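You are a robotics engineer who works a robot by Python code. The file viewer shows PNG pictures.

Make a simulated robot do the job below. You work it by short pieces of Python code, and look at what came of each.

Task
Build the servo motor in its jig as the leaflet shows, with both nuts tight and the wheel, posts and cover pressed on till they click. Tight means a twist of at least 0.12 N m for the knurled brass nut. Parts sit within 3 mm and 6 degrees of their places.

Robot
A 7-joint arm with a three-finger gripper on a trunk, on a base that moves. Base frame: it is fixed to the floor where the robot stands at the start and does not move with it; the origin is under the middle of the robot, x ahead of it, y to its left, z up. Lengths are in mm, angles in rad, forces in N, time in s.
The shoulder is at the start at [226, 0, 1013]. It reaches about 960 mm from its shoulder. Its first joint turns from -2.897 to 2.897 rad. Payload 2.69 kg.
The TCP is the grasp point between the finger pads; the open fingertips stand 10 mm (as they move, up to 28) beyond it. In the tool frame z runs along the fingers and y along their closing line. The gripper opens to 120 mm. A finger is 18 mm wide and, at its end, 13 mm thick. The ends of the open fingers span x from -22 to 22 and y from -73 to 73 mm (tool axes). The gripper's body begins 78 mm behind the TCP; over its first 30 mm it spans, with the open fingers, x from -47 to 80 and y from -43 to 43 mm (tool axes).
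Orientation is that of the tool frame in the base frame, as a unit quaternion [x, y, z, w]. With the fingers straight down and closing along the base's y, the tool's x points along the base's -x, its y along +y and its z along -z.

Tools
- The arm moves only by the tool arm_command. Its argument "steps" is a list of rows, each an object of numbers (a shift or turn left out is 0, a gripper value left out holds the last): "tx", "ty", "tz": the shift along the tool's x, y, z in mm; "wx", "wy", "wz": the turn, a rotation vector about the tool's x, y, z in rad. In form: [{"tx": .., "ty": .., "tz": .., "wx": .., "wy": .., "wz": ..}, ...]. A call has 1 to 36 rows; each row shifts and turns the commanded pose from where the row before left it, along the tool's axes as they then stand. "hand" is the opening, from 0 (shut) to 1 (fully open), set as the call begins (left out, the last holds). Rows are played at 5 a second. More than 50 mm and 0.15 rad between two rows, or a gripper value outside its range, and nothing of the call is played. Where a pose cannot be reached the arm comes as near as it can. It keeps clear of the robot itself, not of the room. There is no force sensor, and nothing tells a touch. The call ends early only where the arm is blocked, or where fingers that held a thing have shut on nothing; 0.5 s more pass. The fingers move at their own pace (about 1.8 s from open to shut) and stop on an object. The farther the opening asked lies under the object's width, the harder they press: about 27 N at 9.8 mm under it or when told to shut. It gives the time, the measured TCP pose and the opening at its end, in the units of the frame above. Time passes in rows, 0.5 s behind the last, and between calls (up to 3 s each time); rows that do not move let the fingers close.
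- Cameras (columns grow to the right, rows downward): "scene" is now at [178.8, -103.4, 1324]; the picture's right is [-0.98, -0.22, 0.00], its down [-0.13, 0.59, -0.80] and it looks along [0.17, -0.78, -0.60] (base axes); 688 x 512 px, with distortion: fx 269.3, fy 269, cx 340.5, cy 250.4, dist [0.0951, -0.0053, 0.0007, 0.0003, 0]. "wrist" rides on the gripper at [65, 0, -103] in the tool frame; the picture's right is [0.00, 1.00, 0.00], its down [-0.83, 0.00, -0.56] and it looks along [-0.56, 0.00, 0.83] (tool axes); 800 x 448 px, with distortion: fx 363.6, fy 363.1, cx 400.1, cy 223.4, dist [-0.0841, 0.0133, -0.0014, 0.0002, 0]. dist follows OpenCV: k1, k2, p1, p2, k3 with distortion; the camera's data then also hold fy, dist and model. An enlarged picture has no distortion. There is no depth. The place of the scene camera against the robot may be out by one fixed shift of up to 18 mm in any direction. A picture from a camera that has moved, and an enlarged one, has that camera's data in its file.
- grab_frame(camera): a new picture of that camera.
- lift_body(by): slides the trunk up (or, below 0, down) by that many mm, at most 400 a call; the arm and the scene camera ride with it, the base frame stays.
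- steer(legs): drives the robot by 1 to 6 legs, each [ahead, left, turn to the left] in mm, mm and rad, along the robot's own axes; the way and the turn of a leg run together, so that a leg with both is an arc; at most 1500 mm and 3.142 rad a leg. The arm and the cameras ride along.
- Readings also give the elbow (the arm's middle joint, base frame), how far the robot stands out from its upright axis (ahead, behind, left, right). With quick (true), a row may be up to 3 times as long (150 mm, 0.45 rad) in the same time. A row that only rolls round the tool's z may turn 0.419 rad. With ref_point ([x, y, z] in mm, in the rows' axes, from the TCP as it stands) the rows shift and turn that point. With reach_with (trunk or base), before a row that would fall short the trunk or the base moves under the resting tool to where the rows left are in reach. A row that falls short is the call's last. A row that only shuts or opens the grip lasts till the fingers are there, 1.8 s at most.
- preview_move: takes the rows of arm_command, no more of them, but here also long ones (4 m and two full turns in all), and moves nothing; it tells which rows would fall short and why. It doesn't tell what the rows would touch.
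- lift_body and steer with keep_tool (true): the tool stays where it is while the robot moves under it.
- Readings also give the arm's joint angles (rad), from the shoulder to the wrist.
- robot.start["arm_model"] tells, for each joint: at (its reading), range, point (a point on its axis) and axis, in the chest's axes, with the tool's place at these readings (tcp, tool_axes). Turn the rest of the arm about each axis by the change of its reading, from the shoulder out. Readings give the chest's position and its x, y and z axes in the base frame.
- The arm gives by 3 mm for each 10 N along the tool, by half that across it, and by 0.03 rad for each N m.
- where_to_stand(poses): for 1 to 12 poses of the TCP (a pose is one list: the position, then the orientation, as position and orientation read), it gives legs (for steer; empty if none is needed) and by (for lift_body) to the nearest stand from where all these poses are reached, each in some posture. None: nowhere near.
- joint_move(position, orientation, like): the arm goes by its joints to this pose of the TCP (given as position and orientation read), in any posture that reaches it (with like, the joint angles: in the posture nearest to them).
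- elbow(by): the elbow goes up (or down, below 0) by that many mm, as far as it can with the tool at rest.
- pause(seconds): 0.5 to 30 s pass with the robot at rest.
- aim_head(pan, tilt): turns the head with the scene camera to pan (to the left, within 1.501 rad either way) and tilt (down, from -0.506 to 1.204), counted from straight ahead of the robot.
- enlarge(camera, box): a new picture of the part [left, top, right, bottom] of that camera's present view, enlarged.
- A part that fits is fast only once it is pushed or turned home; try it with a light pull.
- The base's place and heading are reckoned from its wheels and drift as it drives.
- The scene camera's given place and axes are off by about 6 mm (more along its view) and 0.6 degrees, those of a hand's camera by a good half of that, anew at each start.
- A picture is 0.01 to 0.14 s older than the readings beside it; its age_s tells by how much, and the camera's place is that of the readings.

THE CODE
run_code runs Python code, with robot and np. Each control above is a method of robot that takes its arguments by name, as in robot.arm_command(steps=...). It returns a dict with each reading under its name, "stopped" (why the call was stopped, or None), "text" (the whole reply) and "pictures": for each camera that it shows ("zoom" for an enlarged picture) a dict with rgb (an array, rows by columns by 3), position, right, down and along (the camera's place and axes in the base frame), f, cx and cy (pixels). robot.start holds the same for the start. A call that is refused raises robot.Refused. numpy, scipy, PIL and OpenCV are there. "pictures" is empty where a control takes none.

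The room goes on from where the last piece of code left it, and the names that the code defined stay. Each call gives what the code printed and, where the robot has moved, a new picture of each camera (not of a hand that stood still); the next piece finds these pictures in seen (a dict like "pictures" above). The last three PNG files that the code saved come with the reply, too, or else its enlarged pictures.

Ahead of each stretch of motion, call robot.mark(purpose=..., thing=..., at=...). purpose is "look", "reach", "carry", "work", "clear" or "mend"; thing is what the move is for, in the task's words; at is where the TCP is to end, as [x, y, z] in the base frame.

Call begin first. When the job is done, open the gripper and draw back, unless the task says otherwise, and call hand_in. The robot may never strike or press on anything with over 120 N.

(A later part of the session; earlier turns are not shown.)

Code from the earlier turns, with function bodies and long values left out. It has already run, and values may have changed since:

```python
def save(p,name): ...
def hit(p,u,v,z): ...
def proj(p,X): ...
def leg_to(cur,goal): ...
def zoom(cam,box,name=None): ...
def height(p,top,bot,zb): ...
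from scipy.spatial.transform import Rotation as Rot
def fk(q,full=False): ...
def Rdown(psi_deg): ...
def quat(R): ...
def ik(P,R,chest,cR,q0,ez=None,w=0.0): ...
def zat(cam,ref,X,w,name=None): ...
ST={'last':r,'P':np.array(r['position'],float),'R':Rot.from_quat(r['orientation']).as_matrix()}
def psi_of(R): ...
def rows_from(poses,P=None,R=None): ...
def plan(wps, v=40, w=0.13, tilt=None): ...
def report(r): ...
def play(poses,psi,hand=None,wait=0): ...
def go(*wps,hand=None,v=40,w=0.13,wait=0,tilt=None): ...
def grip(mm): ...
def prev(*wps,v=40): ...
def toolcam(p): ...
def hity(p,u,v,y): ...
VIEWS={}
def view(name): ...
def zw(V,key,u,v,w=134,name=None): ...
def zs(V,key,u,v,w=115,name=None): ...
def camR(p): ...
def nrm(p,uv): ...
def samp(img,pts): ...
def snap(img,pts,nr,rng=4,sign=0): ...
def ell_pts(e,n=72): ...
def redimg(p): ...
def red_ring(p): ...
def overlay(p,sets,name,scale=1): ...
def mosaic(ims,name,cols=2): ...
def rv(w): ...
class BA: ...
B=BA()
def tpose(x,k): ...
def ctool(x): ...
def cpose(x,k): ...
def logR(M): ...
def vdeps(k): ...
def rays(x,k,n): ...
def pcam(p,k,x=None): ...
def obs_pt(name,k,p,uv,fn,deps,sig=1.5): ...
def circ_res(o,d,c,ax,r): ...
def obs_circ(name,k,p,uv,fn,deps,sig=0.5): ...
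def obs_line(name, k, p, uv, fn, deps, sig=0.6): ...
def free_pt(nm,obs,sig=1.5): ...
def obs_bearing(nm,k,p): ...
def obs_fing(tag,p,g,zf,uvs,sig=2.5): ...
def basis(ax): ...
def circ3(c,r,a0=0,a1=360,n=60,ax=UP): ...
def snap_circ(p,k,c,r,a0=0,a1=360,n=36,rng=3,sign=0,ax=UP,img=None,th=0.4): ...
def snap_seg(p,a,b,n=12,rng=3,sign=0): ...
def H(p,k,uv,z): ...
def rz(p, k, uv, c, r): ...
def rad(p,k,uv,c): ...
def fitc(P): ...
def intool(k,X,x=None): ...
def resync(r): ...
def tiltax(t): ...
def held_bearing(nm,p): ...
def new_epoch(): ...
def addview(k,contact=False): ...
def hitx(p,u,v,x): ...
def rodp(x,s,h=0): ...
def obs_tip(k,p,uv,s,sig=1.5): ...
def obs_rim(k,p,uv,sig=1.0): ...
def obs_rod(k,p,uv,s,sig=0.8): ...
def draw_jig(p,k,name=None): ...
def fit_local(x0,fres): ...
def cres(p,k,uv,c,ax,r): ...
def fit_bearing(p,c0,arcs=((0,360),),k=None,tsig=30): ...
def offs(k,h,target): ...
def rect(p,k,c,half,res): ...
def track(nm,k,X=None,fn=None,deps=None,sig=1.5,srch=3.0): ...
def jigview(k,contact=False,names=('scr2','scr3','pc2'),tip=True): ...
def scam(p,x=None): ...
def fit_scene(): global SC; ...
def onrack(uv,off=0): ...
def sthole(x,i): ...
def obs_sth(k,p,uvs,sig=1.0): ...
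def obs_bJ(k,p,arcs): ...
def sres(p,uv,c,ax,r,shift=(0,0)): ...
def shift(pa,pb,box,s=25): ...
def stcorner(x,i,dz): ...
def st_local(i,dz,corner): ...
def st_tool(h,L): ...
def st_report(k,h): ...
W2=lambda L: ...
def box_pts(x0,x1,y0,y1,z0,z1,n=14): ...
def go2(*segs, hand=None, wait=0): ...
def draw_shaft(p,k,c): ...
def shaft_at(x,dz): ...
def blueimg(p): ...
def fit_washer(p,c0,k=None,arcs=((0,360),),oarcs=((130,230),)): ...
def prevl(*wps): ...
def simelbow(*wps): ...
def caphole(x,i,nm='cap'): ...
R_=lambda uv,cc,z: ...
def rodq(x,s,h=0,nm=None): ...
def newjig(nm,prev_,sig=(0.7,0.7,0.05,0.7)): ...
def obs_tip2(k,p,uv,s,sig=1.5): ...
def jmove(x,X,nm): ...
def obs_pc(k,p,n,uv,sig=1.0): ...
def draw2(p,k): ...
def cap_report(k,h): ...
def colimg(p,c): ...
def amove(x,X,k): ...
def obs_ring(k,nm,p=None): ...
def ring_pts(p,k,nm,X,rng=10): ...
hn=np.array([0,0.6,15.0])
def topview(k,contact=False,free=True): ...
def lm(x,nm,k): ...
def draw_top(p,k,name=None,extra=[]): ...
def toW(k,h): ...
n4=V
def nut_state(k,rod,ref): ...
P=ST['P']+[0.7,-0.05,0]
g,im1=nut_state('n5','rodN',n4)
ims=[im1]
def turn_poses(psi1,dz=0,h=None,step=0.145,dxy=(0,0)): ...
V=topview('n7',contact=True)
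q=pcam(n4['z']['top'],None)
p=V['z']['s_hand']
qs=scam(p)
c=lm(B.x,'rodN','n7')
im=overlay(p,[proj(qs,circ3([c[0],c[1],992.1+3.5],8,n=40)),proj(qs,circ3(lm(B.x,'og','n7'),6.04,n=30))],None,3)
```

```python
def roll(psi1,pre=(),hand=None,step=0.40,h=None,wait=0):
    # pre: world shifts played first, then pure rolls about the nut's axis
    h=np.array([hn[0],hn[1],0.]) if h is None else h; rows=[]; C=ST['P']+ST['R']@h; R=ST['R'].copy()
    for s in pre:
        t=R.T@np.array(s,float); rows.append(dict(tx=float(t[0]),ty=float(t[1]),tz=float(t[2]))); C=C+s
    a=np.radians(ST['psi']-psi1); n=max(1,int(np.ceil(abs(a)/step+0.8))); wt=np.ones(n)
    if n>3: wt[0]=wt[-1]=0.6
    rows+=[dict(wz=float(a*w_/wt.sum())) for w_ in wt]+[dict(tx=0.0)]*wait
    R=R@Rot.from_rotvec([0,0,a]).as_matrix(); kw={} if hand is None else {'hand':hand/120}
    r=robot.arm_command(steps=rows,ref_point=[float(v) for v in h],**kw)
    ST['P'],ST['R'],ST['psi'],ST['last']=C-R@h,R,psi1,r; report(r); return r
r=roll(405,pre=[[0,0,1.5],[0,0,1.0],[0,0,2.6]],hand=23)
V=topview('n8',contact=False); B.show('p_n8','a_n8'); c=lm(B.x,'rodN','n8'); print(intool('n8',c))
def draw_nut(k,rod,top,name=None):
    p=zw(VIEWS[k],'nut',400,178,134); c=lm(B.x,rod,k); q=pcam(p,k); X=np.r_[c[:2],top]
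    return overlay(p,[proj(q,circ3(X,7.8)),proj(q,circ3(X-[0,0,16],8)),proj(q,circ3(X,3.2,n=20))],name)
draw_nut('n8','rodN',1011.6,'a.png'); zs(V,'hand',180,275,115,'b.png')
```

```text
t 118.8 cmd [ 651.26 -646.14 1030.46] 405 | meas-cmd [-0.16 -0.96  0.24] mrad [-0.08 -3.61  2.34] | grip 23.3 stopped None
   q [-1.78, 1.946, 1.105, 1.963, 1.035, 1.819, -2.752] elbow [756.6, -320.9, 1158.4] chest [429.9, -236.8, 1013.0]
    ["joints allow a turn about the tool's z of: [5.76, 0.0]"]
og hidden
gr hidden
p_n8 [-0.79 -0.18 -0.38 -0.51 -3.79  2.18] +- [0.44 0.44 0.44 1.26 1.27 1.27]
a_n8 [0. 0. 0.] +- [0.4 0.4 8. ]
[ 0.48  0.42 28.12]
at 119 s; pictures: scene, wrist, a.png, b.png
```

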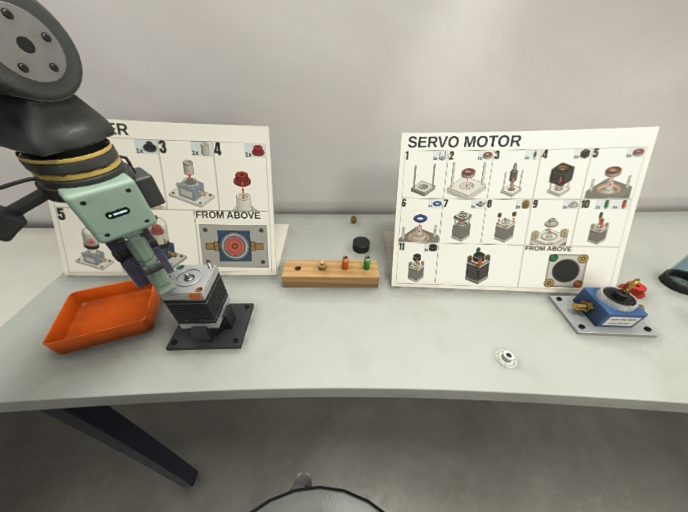

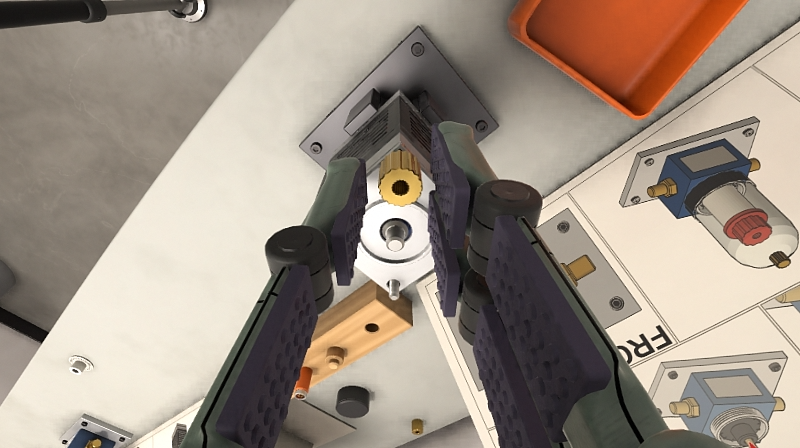

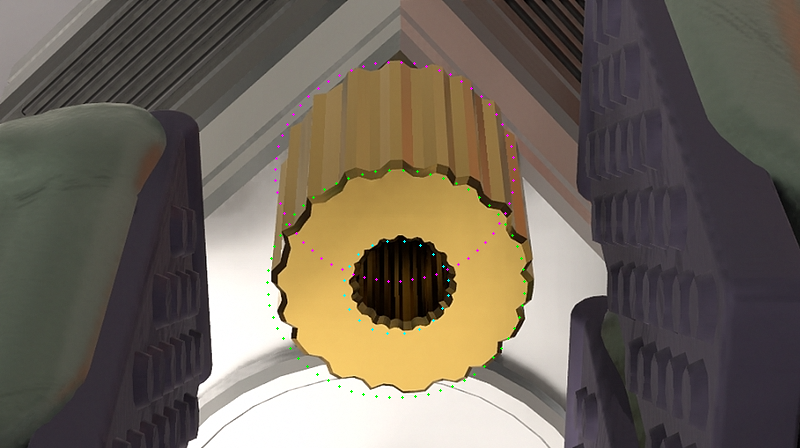

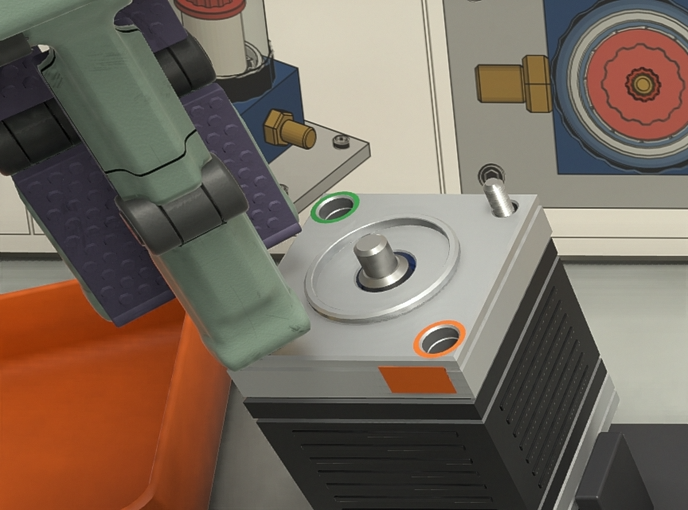

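```python
def nut_top(k,rod,guess):
    # height of the nut's top: its hole's centre on the rod's axis
    V=VIEWS[k]; p=zw(V,'nut',400,178,134); c=lm(B.x,rod,k); q=pcam(p,k); a=p['rgb'].astype(float)
    best=None; g=np.sqrt(a.sum(2)); t=np.radians(np.arange(0,360,3.)); U=np.c_[np.cos(t),np.sin(t),0*t]
    Y=(a[...,0]-a[...,2])/(a.sum(2)+30); far=(U@(tpose(B.x,k)[1][:,0]))<-0.45; near=(U@(tpose(B.x,k)[1][:,0]))>0.2; ty=tpose(B.x,k)[1][:,1]
    for z in np.arange(guess-3,guess+2,0.05):
        for dy in (-0.3,-0.15,0,0.15,0.3):
            X=np.r_[c[:2],z]+dy*ty
            s=(samp(Y,proj(q,X+7.2*U[far]))-samp(Y,proj(q,X+7.75*U[far]))).mean()
            if best is None or s>best[0]: best=(s,z,dy)
    print(k,'nut top',round(best[1],2),'gap',round(best[1]-16-B.x['og'][2],2),'in tool',intool(k,np.r_[c[:2],best[1]])); return best[1]
print('calib',nut_top.__name__)
r=roll(82,pre=[[0.35,0.35,-0.4],[0,0,0],[0,0,0],[0,0,0]],hand=9.5,step=0.33,wait=0)
V=topview('n9',contact=True); B.show('p_n9','a_n9'); zt_=nut_top('n9','rodN',1010.7); draw_nut('n9','rodN',zt_,'a.png'); zs(V,'hand',180,275,115,'b.png')
```

```text
calib nut_top
t 124.1 cmd [ 651.44 -646.13 1030.06] 82 | meas-cmd [-0.34 -0.07 -0.36] mrad [-1.83 -0.81 -7.62] | grip 13.9 stopped None
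   q [-1.742, 1.874, 1.07, 1.965, 1.077, 1.885, 2.854] elbow [765.0, -332.3, 1138.0] chest [429.8, -237.2, 1014.3]
    ["joints allow a turn about the tool's z of: [0.175, -0.349]"]
og 40 pts
gr 34 pts
p_n9 [-0.87 -0.29 -0.88 -0.64 -1.41 -6.92] +- [0.33 0.33 0.09 1.31 1.29 1.38]
a_n9 [ 0.    0.04 -5.49] +- [0.33 0.33 1.65]
n9 nut top 1010.85 gap 2.75 in tool [ 0.14  0.71 18.32]
at 124 s; pictures: scene, wrist, a.png, b.png
```

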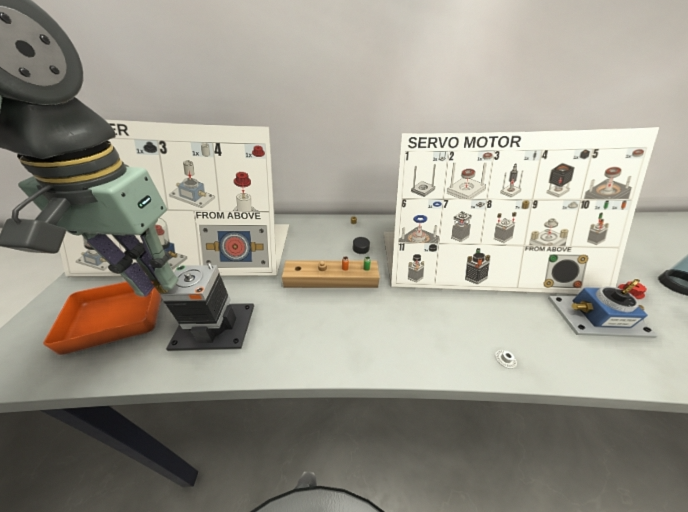

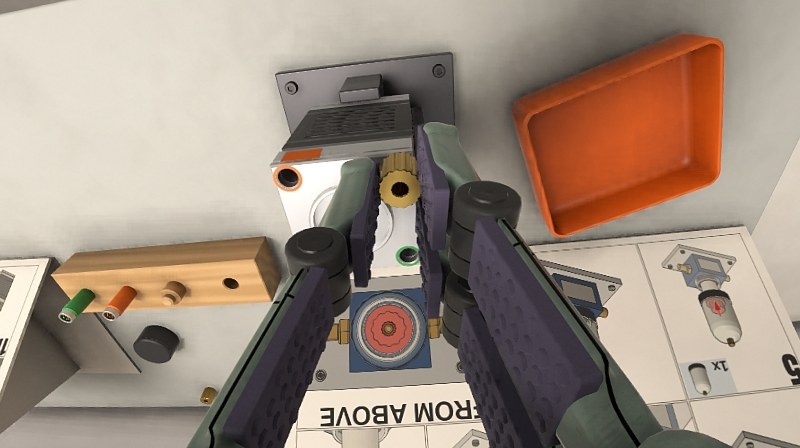

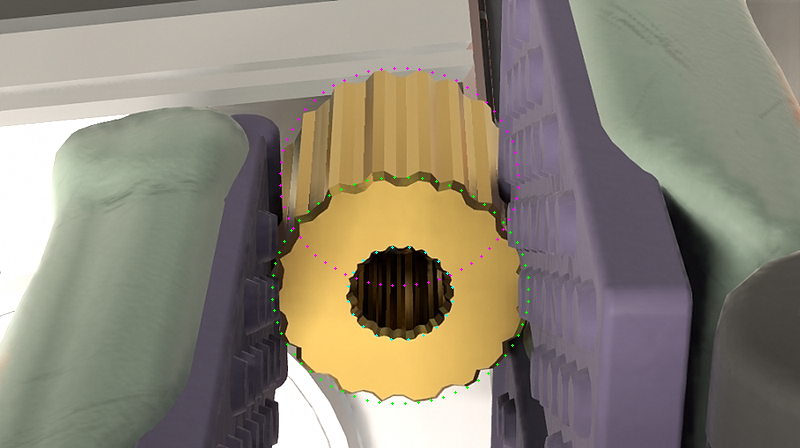

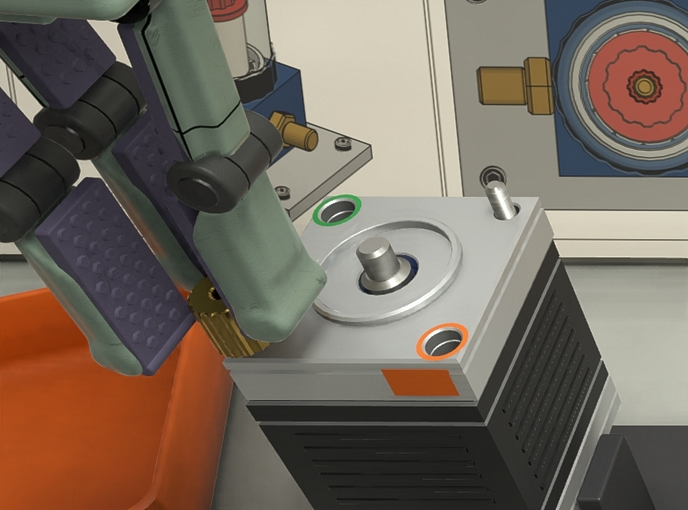

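```python
ims=[]
for k,gs in (('n10',1010.1),('n11',1009.4)):
    r=roll(405,pre=[[0,0,0],[0,0,0],[0,0,0.5]],hand=22)
    r=roll(82,pre=[[0,0,-0.5],[0,0,0],[0,0,0],[0,0,0]],hand=9.5,step=0.36)
    V=topview(k,contact=True); B.show('p_'+k); zt_=nut_top(k,'rodN',gs); ims.append(draw_nut(k,'rodN',zt_))
mosaic(ims,'a.png',1); zs(V,'hand',180,275,115,'b.png')
```

```text
t 128.4 cmd [ 651.61 -645.79 1030.56] 405 | meas-cmd [ 0.09 -0.81 -2.36] mrad [-0.08 -3.61  0.49] | grip 22.5 stopped None
   q [-1.789, 1.955, 1.11, 1.965, 1.03, 1.808, -2.745] elbow [753.9, -313.7, 1163.2] chest [430.1, -237.3, 1012.8]
    ["joints allow a turn about the tool's z of: [5.76, 0.0]"]
t 133.6 cmd [ 651.44 -646.13 1030.06] 82 | meas-cmd [ 1.16 -0.57 -0.46] mrad [2.51 0.31 2.35] | grip 14.6 stopped None
   q [-1.721, 1.841, 1.049, 1.962, 1.098, 1.922, 2.827] elbow [769.2, -334.3, 1126.7] chest [430.2, -237.2, 1013.0]
    ["joints allow a turn about the tool's z of: [0.175, -0.524]"]
og 40 pts
gr 40 pts
p_n10 [-0.14 -0.19 -1.66  2.27 -0.86  1.92] +- [0.33 0.33 0.09 1.31 1.29 1.38]
n10 nut top 1010.2 gap 2.1 in tool [-0.36  0.51 18.2 ]
t 137.9 cmd [ 651.61 -645.79 1030.56] 405 | meas-cmd [-0.71 -0.51 -0.56] mrad [ 0.68 -5.46  2.34] | grip 22.0 stopped None
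   q [-1.782, 1.944, 1.103, 1.965, 1.037, 1.82, -2.752] elbow [755.6, -313.0, 1154.9] chest [430.0, -237.2, 1013.3]
    ["joints allow a turn about the tool's z of: [5.76, 0.0]"]
t 143.0 cmd [ 651.44 -646.13 1030.06] 82 | meas-cmd [-0.64 -1.57 -0.16] mrad [-3.14  0.71 -1.98] | grip 14.6 stopped None
   q [-1.742, 1.866, 1.063, 1.967, 1.08, 1.888, 2.85] elbow [766.2, -325.7, 1139.5] chest [430.2, -237.0, 1013.3]
    ["joints allow a turn about the tool's z of: [0.175, -0.349]"]
og 40 pts
gr 35 pts
p_n11 [-0.91 -0.36 -1.21 -2.92  0.2  -2.09] +- [0.33 0.33 0.09 1.31 1.29 1.38]
n11 nut top 1009.4 gap 1.3 in tool [ 0.1   0.74 19.45]
at 143 s; pictures: scene, wrist, a.png, b.png
```

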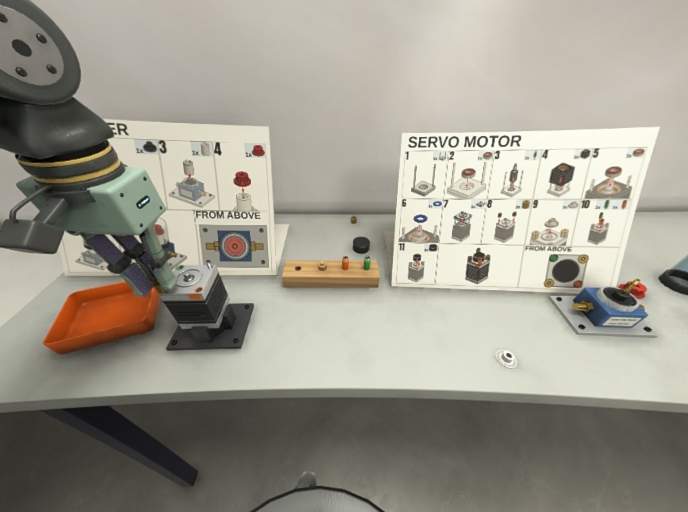

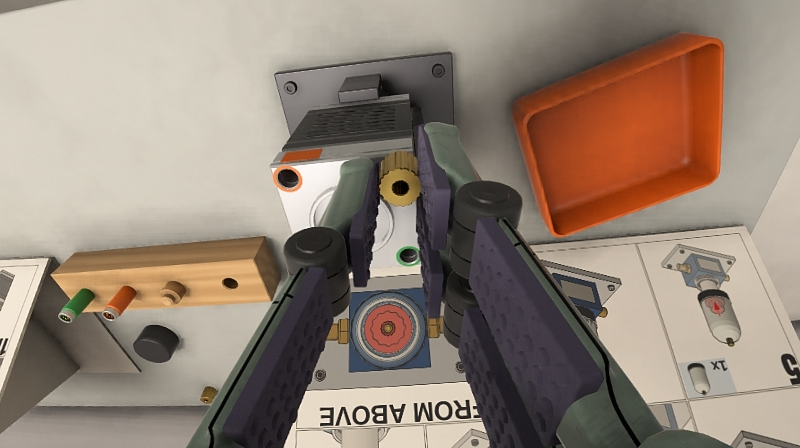

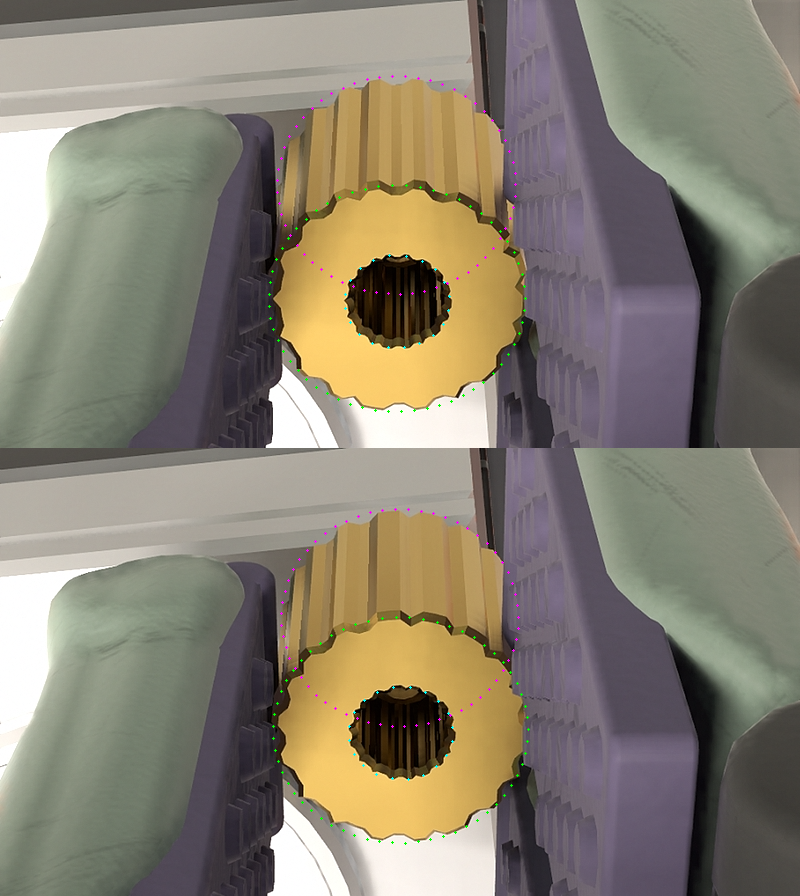

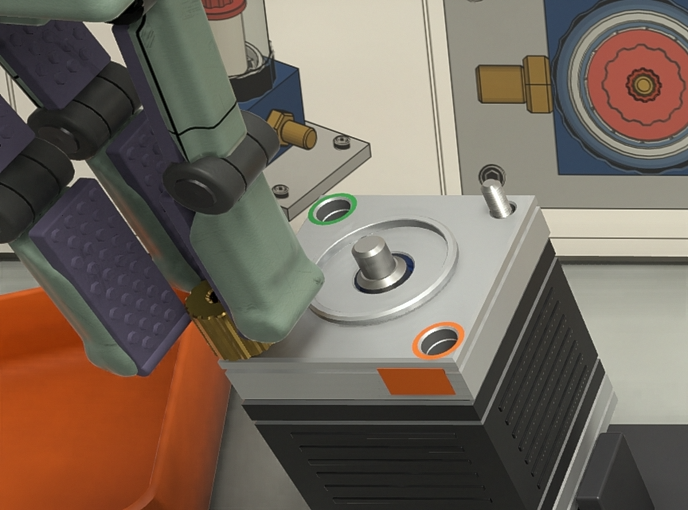

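```python
def knurl(k,rod,top):
    # phase of the 20 knurls in the tool frame, in degrees (period 18)
    V=VIEWS[k]; p=V['z'].get('nut') or zw(V,'nut',400,178,134); c=lm(B.x,rod,k); X=intool(k,np.r_[c[:2],top]); q=pcam(p,None); a=p['rgb'].astype(float)
    t=np.radians(np.arange(-55,55,0.5)); out=[]
    rr=np.arange(6.6,8.6,0.05); G=np.array([X+np.c_[r_*np.cos(t),r_*np.sin(t),0*t] for r_ in rr]); S=samp(a,proj(q,G.reshape(-1,3)).reshape(len(rr),len(t),2))
    D=np.linalg.norm(S-S[:3].mean(0),axis=2); edge=rr[(D>22).argmax(0)]; edge=edge-np.polyval(np.polyfit(t,edge,2),t)
    for n in (18,19,20,21,22): z=(edge*np.exp(1j*n*t)).mean(); out.append((round(abs(z),3),n,round(np.degrees(np.angle(z))/n,1)))
    return max(out)
print([knurl(k,'rodN',z) for k,z in (('n6',1012.1),('n7',1011.6),('n9',1010.85),('n10',1010.2),('n11',1009.4))])
k='n12'
r=roll(405,pre=[[0,0,0],[0,0,0],[0,0,0.5]],hand=22)
r=roll(82,pre=[[0,0,-0.5],[0,0,0],[0,0,0],[0,0,0]],hand=9.5,step=0.36)
V=topview(k,contact=True); B.show('p_'+k); zt_=nut_top(k,'rodN',1008.7); draw_nut(k,'rodN',zt_,'a.png'); print(knurl(k,'rodN',zt_)); zs(V,'hand',180,275,115,'b.png')
```

```text
[(np.float64(0.077), 18, np.float64(-7.7)), (np.float64(0.095), 18, np.float64(-7.7)), (np.float64(0.098), 19, np.float64(8.0)), (np.float64(0.095), 19, np.float64(-7.7)), (np.float64(0.101), 18, np.float64(-6.6))]
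t 147.3 cmd [ 651.61 -645.79 1030.56] 405 | meas-cmd [-0.11  0.09 -0.66] mrad [-0.08 -3.61  3.11] | grip 22.0 stopped None
   q [-1.784, 1.946, 1.105, 1.965, 1.033, 1.819, -2.754] elbow [753.0, -316.6, 1158.1] chest [428.7, -236.3, 1012.4]
    ["joints allow a turn about the tool's z of: [5.76, 0.0]"]
t 152.3 cmd [ 651.44 -646.13 1030.06] 82 | meas-cmd [-1.04 -0.07 -0.56] mrad [ 2.31 -2.51 -3.29] | grip 14.4 stopped None
   q [-1.728, 1.848, 1.052, 1.965, 1.093, 1.911, 2.836] elbow [768.4, -333.7, 1129.8] chest [429.1, -237.1, 1013.0]
    ["joints allow a turn about the tool's z of: [0.175, -0.524]"]
og 40 pts
gr 33 pts
p_n12 [-1.14 -0.09 -1.07  0.8  -3.36 -3.54] +- [0.33 0.33 0.09 1.31 1.29 1.38]
n12 nut top 1008.85 gap 0.75 in tool [ 0.02  0.89 20.14]
(np.float64(0.094), 18, np.float64(-6.2))
at 152 s; pictures: scene, wrist, a.png, b.png
```

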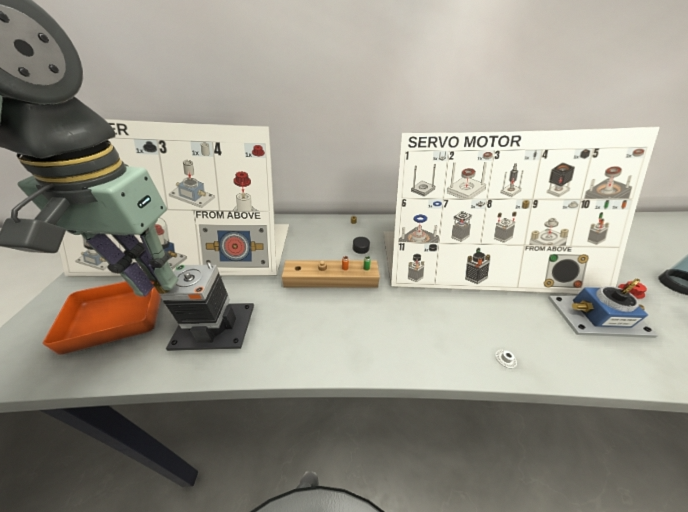

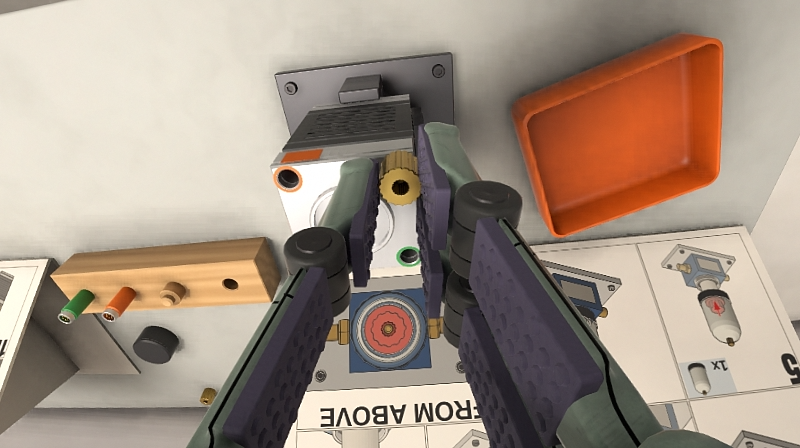

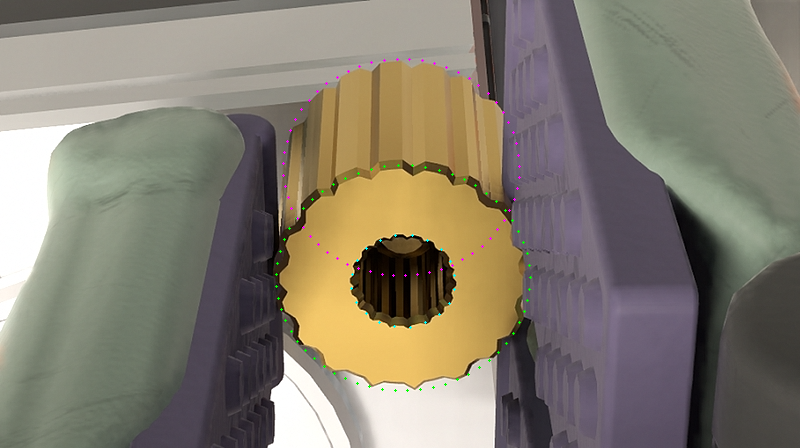

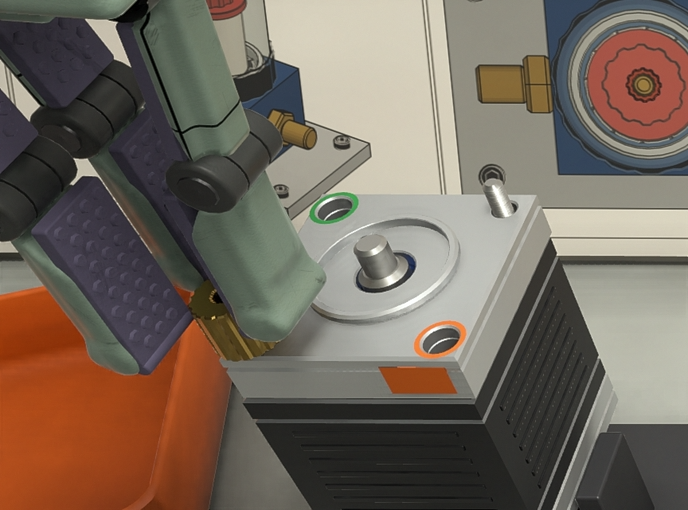

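```python
k='n13'
r=roll(405,pre=[[0,0,0],[0,0,0],[0,0,0.5]],hand=22)
r=roll(82,pre=[[0,0,-0.6],[0,0,0],[0,0,0],[0,0,0]],hand=9.5,step=0.36)
V=topview(k,contact=True); B.show('p_'+k,'a_'+k); zt_=nut_top(k,'rodN',1008.2); draw_nut(k,'rodN',zt_,'a.png'); print(knurl(k,'rodN',zt_)); zs(V,'hand',180,275,115,'b.png')
```

```text
t 157.0 cmd [ 651.61 -645.79 1030.56] 405 | meas-cmd [-0.81  0.29 -0.66] mrad [ 1.77 -2.85  4.95] | grip 21.8 stopped None
   q [-1.791, 1.962, 1.114, 1.963, 1.023, 1.805, -2.745] elbow [752.4, -312.7, 1164.3] chest [429.8, -237.7, 1012.0]
    ["joints allow a turn about the tool's z of: [5.76, 0.0]"]
t 162.2 cmd [ 651.44 -646.13 1029.96] 82 | meas-cmd [-1.24 -1.87  0.24] mrad [ 2.51  0.31 -0.47] | grip 14.5 stopped None
   q [-1.719, 1.836, 1.047, 1.962, 1.1, 1.927, 2.827] elbow [771.6, -335.4, 1124.8] chest [429.6, -238.0, 1012.4]
    ["joints allow a turn about the tool's z of: [0.175, -0.524]"]
og 40 pts
gr 37 pts
p_n13 [-0.98 -0.54 -1.14  2.67 -0.98  0.06] +- [0.33 0.33 0.09 1.31 1.29 1.38]
a_n13 [-0.14 -0.27 -5.53] +- [0.33 0.33 1.64]
n13 nut top 1008.1 gap 0.0 in tool [ 0.02  0.71 20.72]
(np.float64(0.094), 18, np.float64(-7.0))
at 162 s; pictures: scene, wrist, a.png, b.png
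```

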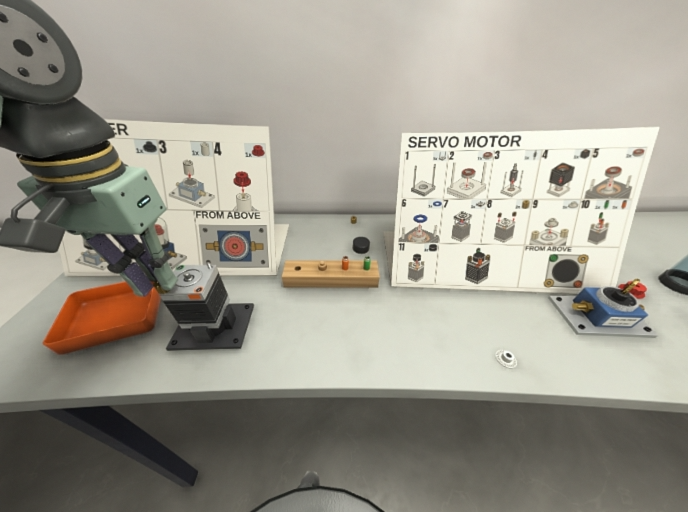

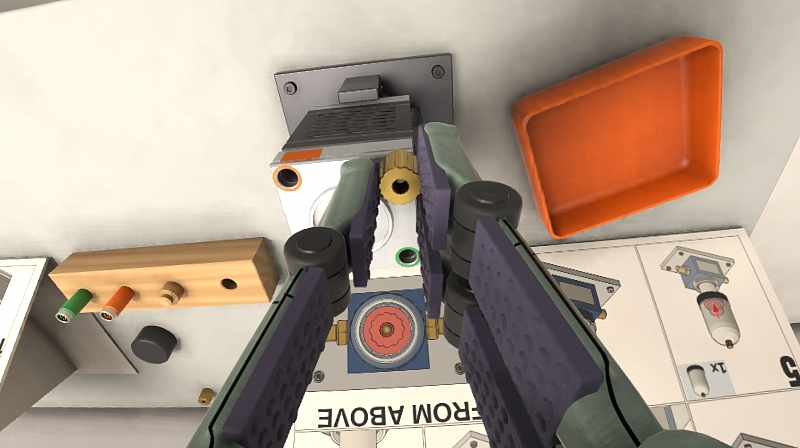

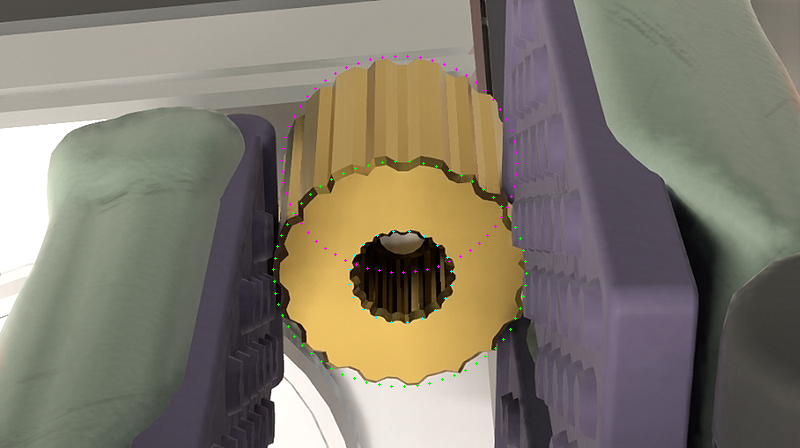

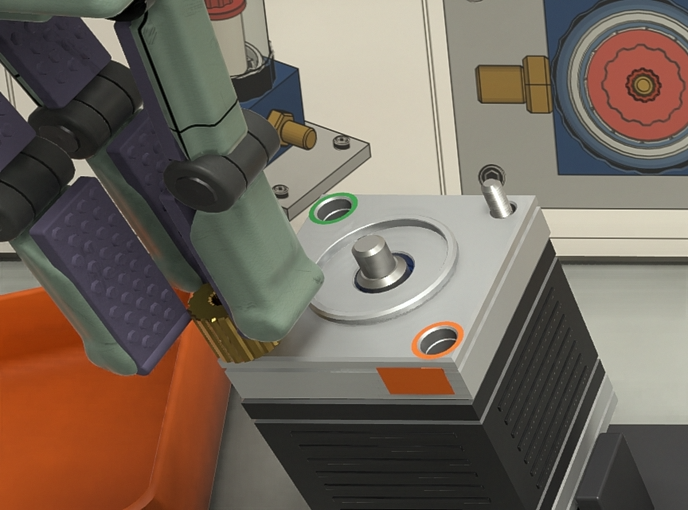

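```python
def knurl(k,rod,top):
    V=VIEWS[k]; p=V['z'].get('nut') or zw(V,'nut',400,178,134); q=pcam(p,None); a=p['rgb'].astype(float)
    X=intool(k,np.r_[lm(B.x,rod,k)[:2],top]); t=np.radians(np.arange(-60,60,0.5))
    rr=np.arange(6.2,8.8,0.05); G=np.array([X+np.c_[r_*np.cos(t),r_*np.sin(t),0*t] for r_ in rr]); S=samp(a,proj(q,G.reshape(-1,3)).reshape(len(rr),len(t),2))
    D=np.linalg.norm(S-S[:3].mean(0),axis=2); edge=rr[(D>22).argmax(0)]; edge=edge-np.polyval(np.polyfit(t,edge,2),t)
    z=(edge*np.exp(1j*18*t)).mean(); return round(float(abs(z)),3),round(float(np.degrees(np.angle(z))/18),1)
r=roll(242,pre=[[0,0,0],[0,0,0]],hand=22)
r=go([*(ST['P']+[0.4,0.1,-5.0]),242])
r=grip(3)
ims=[]; k='n14'; V=topview(k,contact=True); B.show('p_'+k,'a_'+k); ims.append(draw_nut(k,'rodN',1008.1)); ph=knurl(k,'rodN',1008.1); print(ph)
for i in range(3):
    r=roll(ST['psi']-30,step=0.2); k='n%d'%(15+i)
    V=topview(k,contact=True); B.show('p_'+k,'a_'+k); ims.append(draw_nut(k,'rodN',1008.1)); ph2=knurl(k,'rodN',1008.1); print(ph2)
    if abs((ph2[1]-ph[1]+10)%20-10)>3: break
    ph=ph2
mosaic(ims,'a.png'); zs(V,'hand',180,275,115,'b.png')
```

```text
t 164.9 cmd [ 652.56 -646.5  1029.96] 242 | meas-cmd [-1.96 -0.1   1.14] mrad [ 3.74 -1.68  1.82] | grip 22.0 stopped None
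   q [-1.784, 1.957, 1.112, 1.957, 1.026, 1.813, 0.103] elbow [753.1, -316.2, 1162.9] chest [429.5, -237.9, 1011.9]
    ["joints allow a turn about the tool's z of: [2.967, 0.0]"]
t 165.5 cmd [ 652.96 -646.4  1024.96] 242.0 | meas-cmd [-0.76 -0.5   0.54] mrad [2.71 0.03 0.11] | grip 22.0 stopped None
   q [-1.784, 1.951, 1.121, 1.965, 1.033, 1.806, 0.101] elbow [755.1, -315.3, 1160.8] chest [429.6, -238.0, 1011.9]
    ["joints allow a turn about the tool's z of: [2.967, 0.0]"]
t 166.3 cmd [ 652.96 -646.4  1024.96] 242.0 | meas-cmd [-0.86 -0.3   0.74] mrad [2.71 0.03 0.11] | grip 13.3 stopped None
   q [-1.785, 1.951, 1.121, 1.965, 1.035, 1.806, 0.103] elbow [753.8, -315.0, 1160.0] chest [429.8, -237.9, 1011.9]
    ["joints allow a turn about the tool's z of: [2.967, 0.0]"]
og 40 pts
gr 38 pts
p_n14 [-0.77 -0.06  0.42  1.73 -0.49  1.57] +- [0.33 0.33 0.07 1.33 1.32 1.39]
a_n14 [ 0.3  -0.03  2.14] +- [0.33 0.33 1.45]
(0.054, 7.1)
t 167.5 cmd [ 652.75 -646.63 1024.96] 212.0 | meas-cmd [-0.75 -0.27  0.64] mrad [ 2.1  -4.85 -5.48] | grip 13.3 stopped None
   q [-1.759, 1.897, 1.093, 1.969, 1.068, 1.852, 0.602] elbow [760.1, -323.7, 1145.6] chest [429.6, -237.8, 1012.8]
    ["joints allow a turn about the tool's z of: [2.443, -0.175]"]
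og 40 pts
gr 40 pts
p_n15 [-0.79 -0.2   0.44  1.1  -3.69 -5.64] +- [0.33 0.33 0.06 1.32 1.33 1.39]
a_n15 [ 0.13  0.1  -1.32] +- [0.33 0.33 1.45]
(0.084, 8.5)
t 168.7 cmd [ 652.45 -646.72 1024.96] 182.0 | meas-cmd [-0.85 -0.28  0.54] mrad [-0.96 -3.03 -0.91] | grip 13.3 stopped None
   q [-1.756, 1.89, 1.087, 1.969, 1.072, 1.859, 1.115] elbow [762.4, -324.5, 1141.1] chest [429.5, -238.1, 1012.6]
    ["joints allow a turn about the tool's z of: [1.92, -0.175]"]
og 40 pts
gr 40 pts
p_n16 [-0.75 -0.54  0.41  0.25 -2.44 -0.43] +- [0.33 0.33 0.08 1.3  1.33 1.39]
a_n16 [ 0.25 -0.05 -4.28] +- [0.33 0.33 1.43]
(0.095, 5.1)
at 169 s; pictures: scene, wrist, a.png, b.png
```

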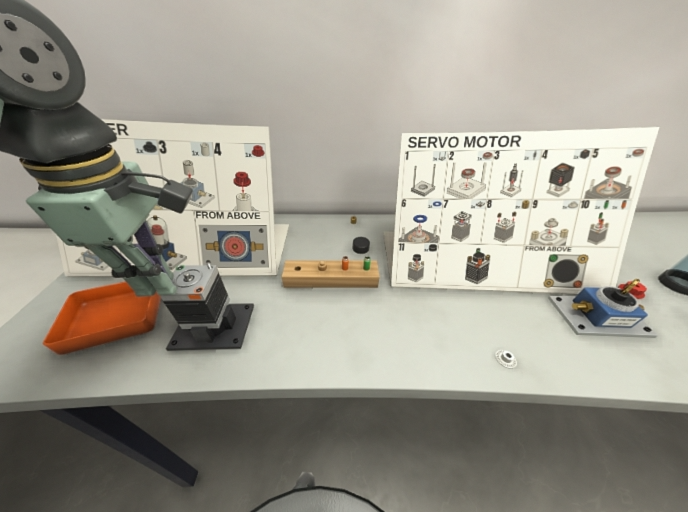

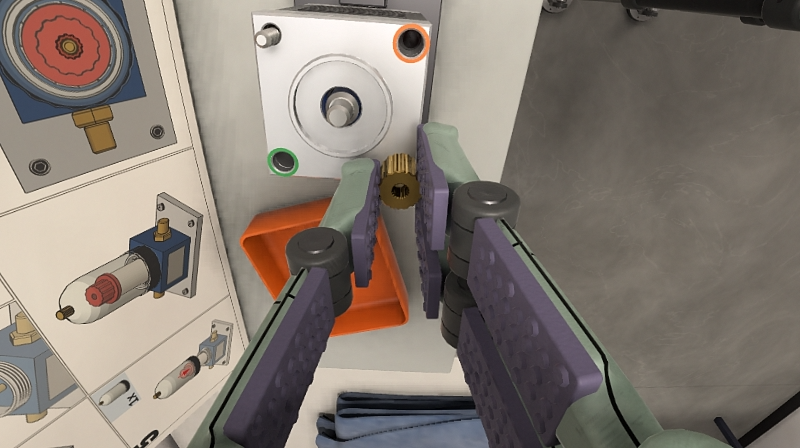

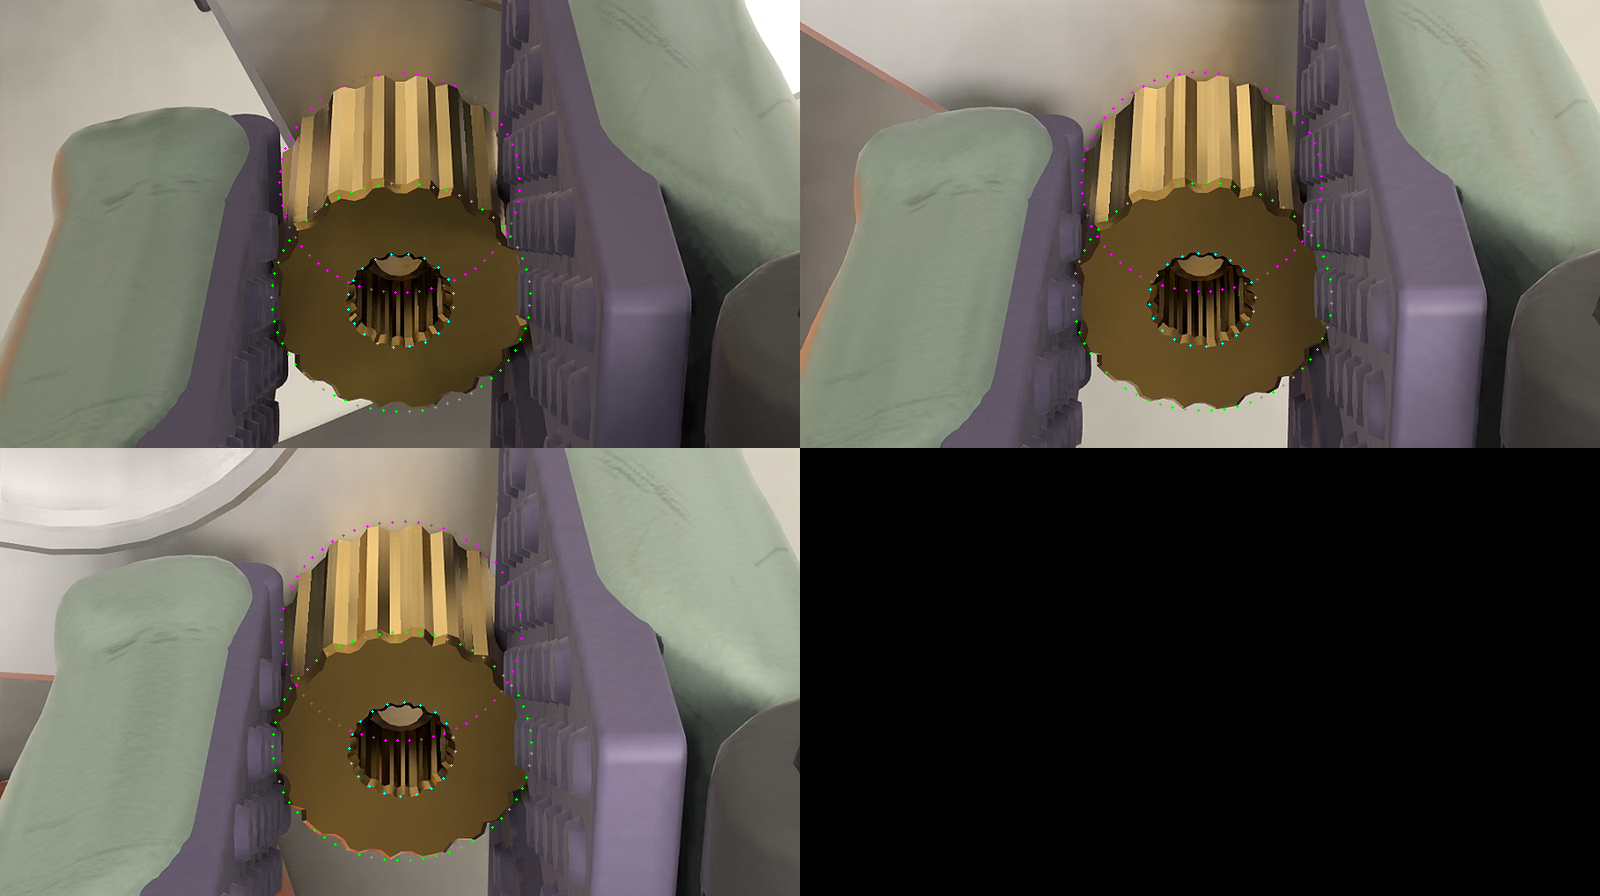

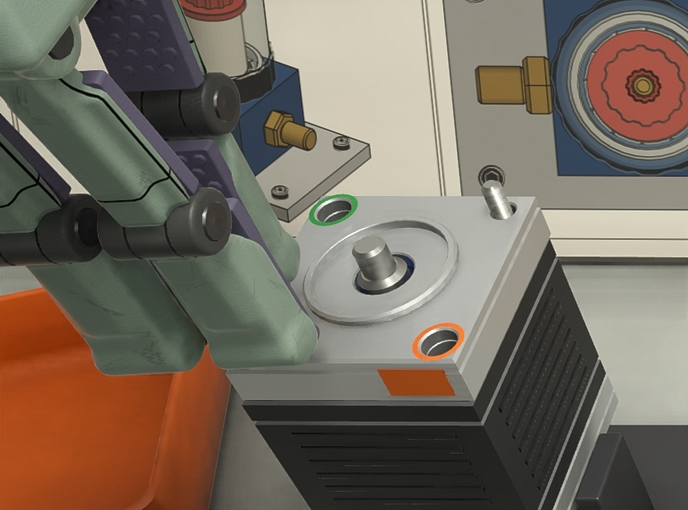

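```python
ims=[]; ph=ph2
for i in range(3):
    r=roll(ST['psi']-12,step=0.2); k='n%d'%(17+i)
    V=topview(k,contact=True); B.show('p_'+k,'a_'+k); ims.append(draw_nut(k,'rodN',1008.1)); ph2=knurl(k,'rodN',1008.1); slip=(ph[1]-ph2[1]+4)%20-4; print(ph2,'slip',slip); ph=ph2
    if slip>8: break
mosaic(ims,'a.png'); zs(V,'hand',180,275,115,'b.png')
```

```text
t 169.5 cmd [ 652.33 -646.71 1024.96] 170.0 | meas-cmd [-1.03 -1.69  0.24] mrad [ 0.65 -4.98  6.26] | grip 13.7 stopped None
   q [-1.765, 1.911, 1.1, 1.97, 1.061, 1.84, 1.328] elbow [761.9, -319.8, 1150.4] chest [429.6, -238.1, 1012.9]
    ["joints allow a turn about the tool's z of: [1.745, -0.175]"]
og 38 pts
gr 40 pts
p_n17 [-0.86 -1.18  0.19  1.   -4.79  7.34] +- [0.33 0.33 0.08 1.3  1.32 1.39]
a_n17 [  0.09  -0.33 -18.66] +- [0.33 0.33 1.43]
(0.114, -0.3) slip 5.399999999999999
t 170.3 cmd [ 652.21 -646.67 1024.96] 158.0 | meas-cmd [-1.21 -1.73  0.24] mrad [-3.31 -2.2  -0.23] | grip 14.5 stopped None
   q [-1.744, 1.868, 1.073, 1.972, 1.086, 1.876, 1.52] elbow [766.4, -324.9, 1137.3] chest [429.6, -238.1, 1012.9]
    ["joints allow a turn about the tool's z of: [1.396, -0.349]"]
og 40 pts
gr 40 pts
p_n18 [-1.27 -0.75  0.33 -3.86 -3.19  0.04] +- [0.33 0.33 0.09 1.3  1.31 1.38]
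a_n18 [ -0.09  -0.05 -21.94] +- [0.33 0.33 1.43]
(0.087, -9.4) slip 9.1
at 170 s; pictures: scene, wrist, a.png, b.png
```

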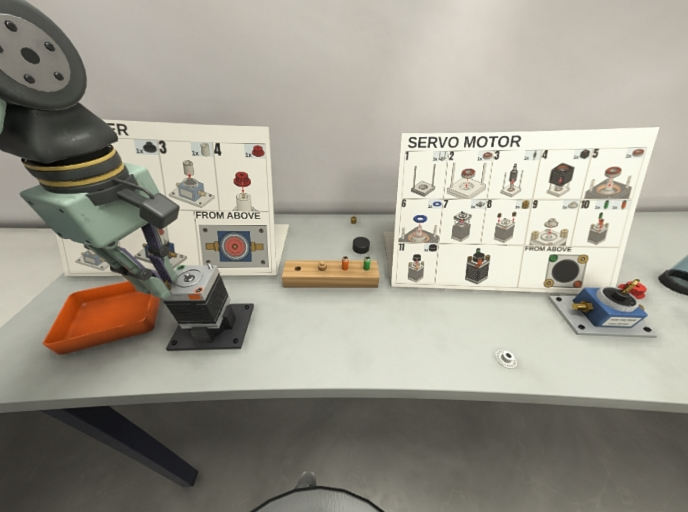

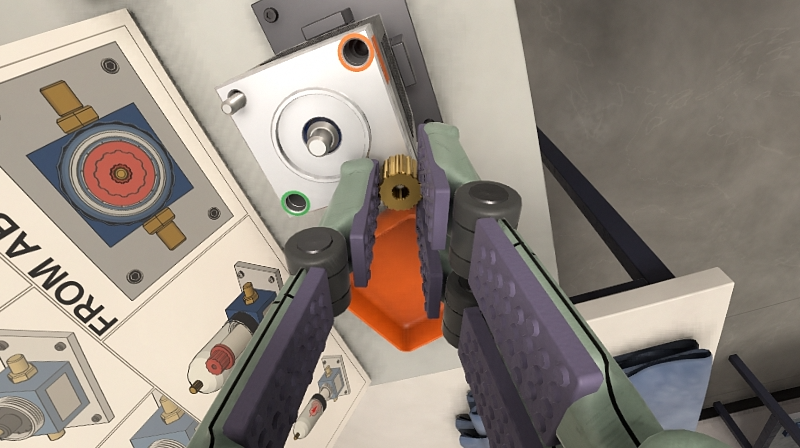

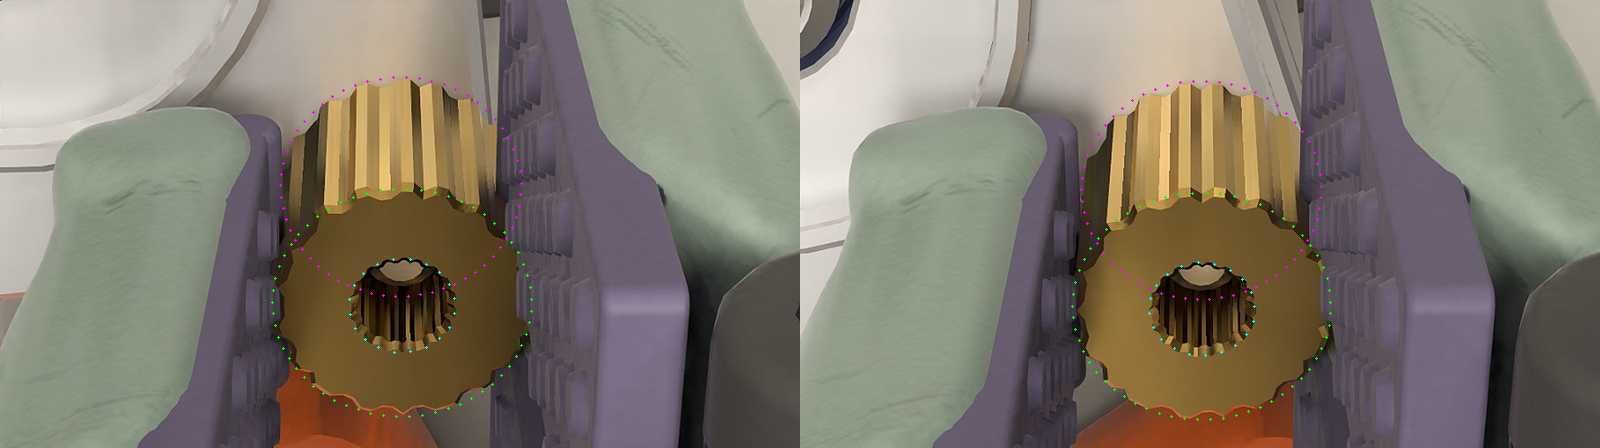

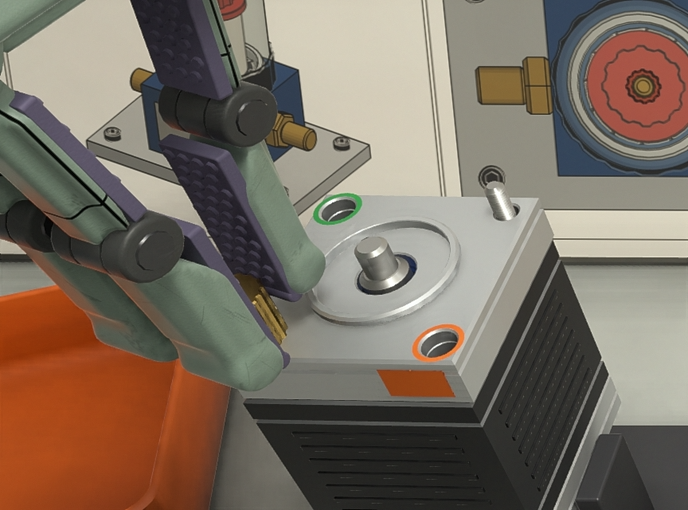

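```python
r=roll(ST['psi']-12,step=0.2); k='n19'
V=topview(k,contact=True); B.show('p_'+k,'a_'+k); im=draw_nut(k,'rodN',1008.1,'a.png'); ph2=knurl(k,'rodN',1008.1); slip=(ph[1]-ph2[1]+4)%20-4; print(ph2,'slip',slip); ph=ph2
mosaic([VIEWS['n7']['z'][n] for n in ('nut1','cover','posts')],'b.png')
```

```text
t 171.0 cmd [ 652.1  -646.62 1024.96] 146.0 | meas-cmd [-0.7  -2.18  0.24] mrad [-2.08 -4.24 -1.38] | grip 14.5 stopped None
   q [-1.754, 1.89, 1.084, 1.969, 1.073, 1.861, 1.742] elbow [762.6, -326.9, 1141.1] chest [430.2, -236.9, 1012.6]
    ["joints allow a turn about the tool's z of: [1.222, -0.175]"]
og 40 pts
gr 28 pts
p_n19 [-0.48 -1.25  0.44 -2.47 -4.63 -0.21] +- [0.33 0.33 0.1  1.3  1.31 1.38]
a_n19 [  0.14  -0.25 -20.91] +- [0.33 0.33 1.44]
(0.098, -0.2) slip 10.799999999999999
at 171 s; pictures: scene, wrist, a.png, b.png
```

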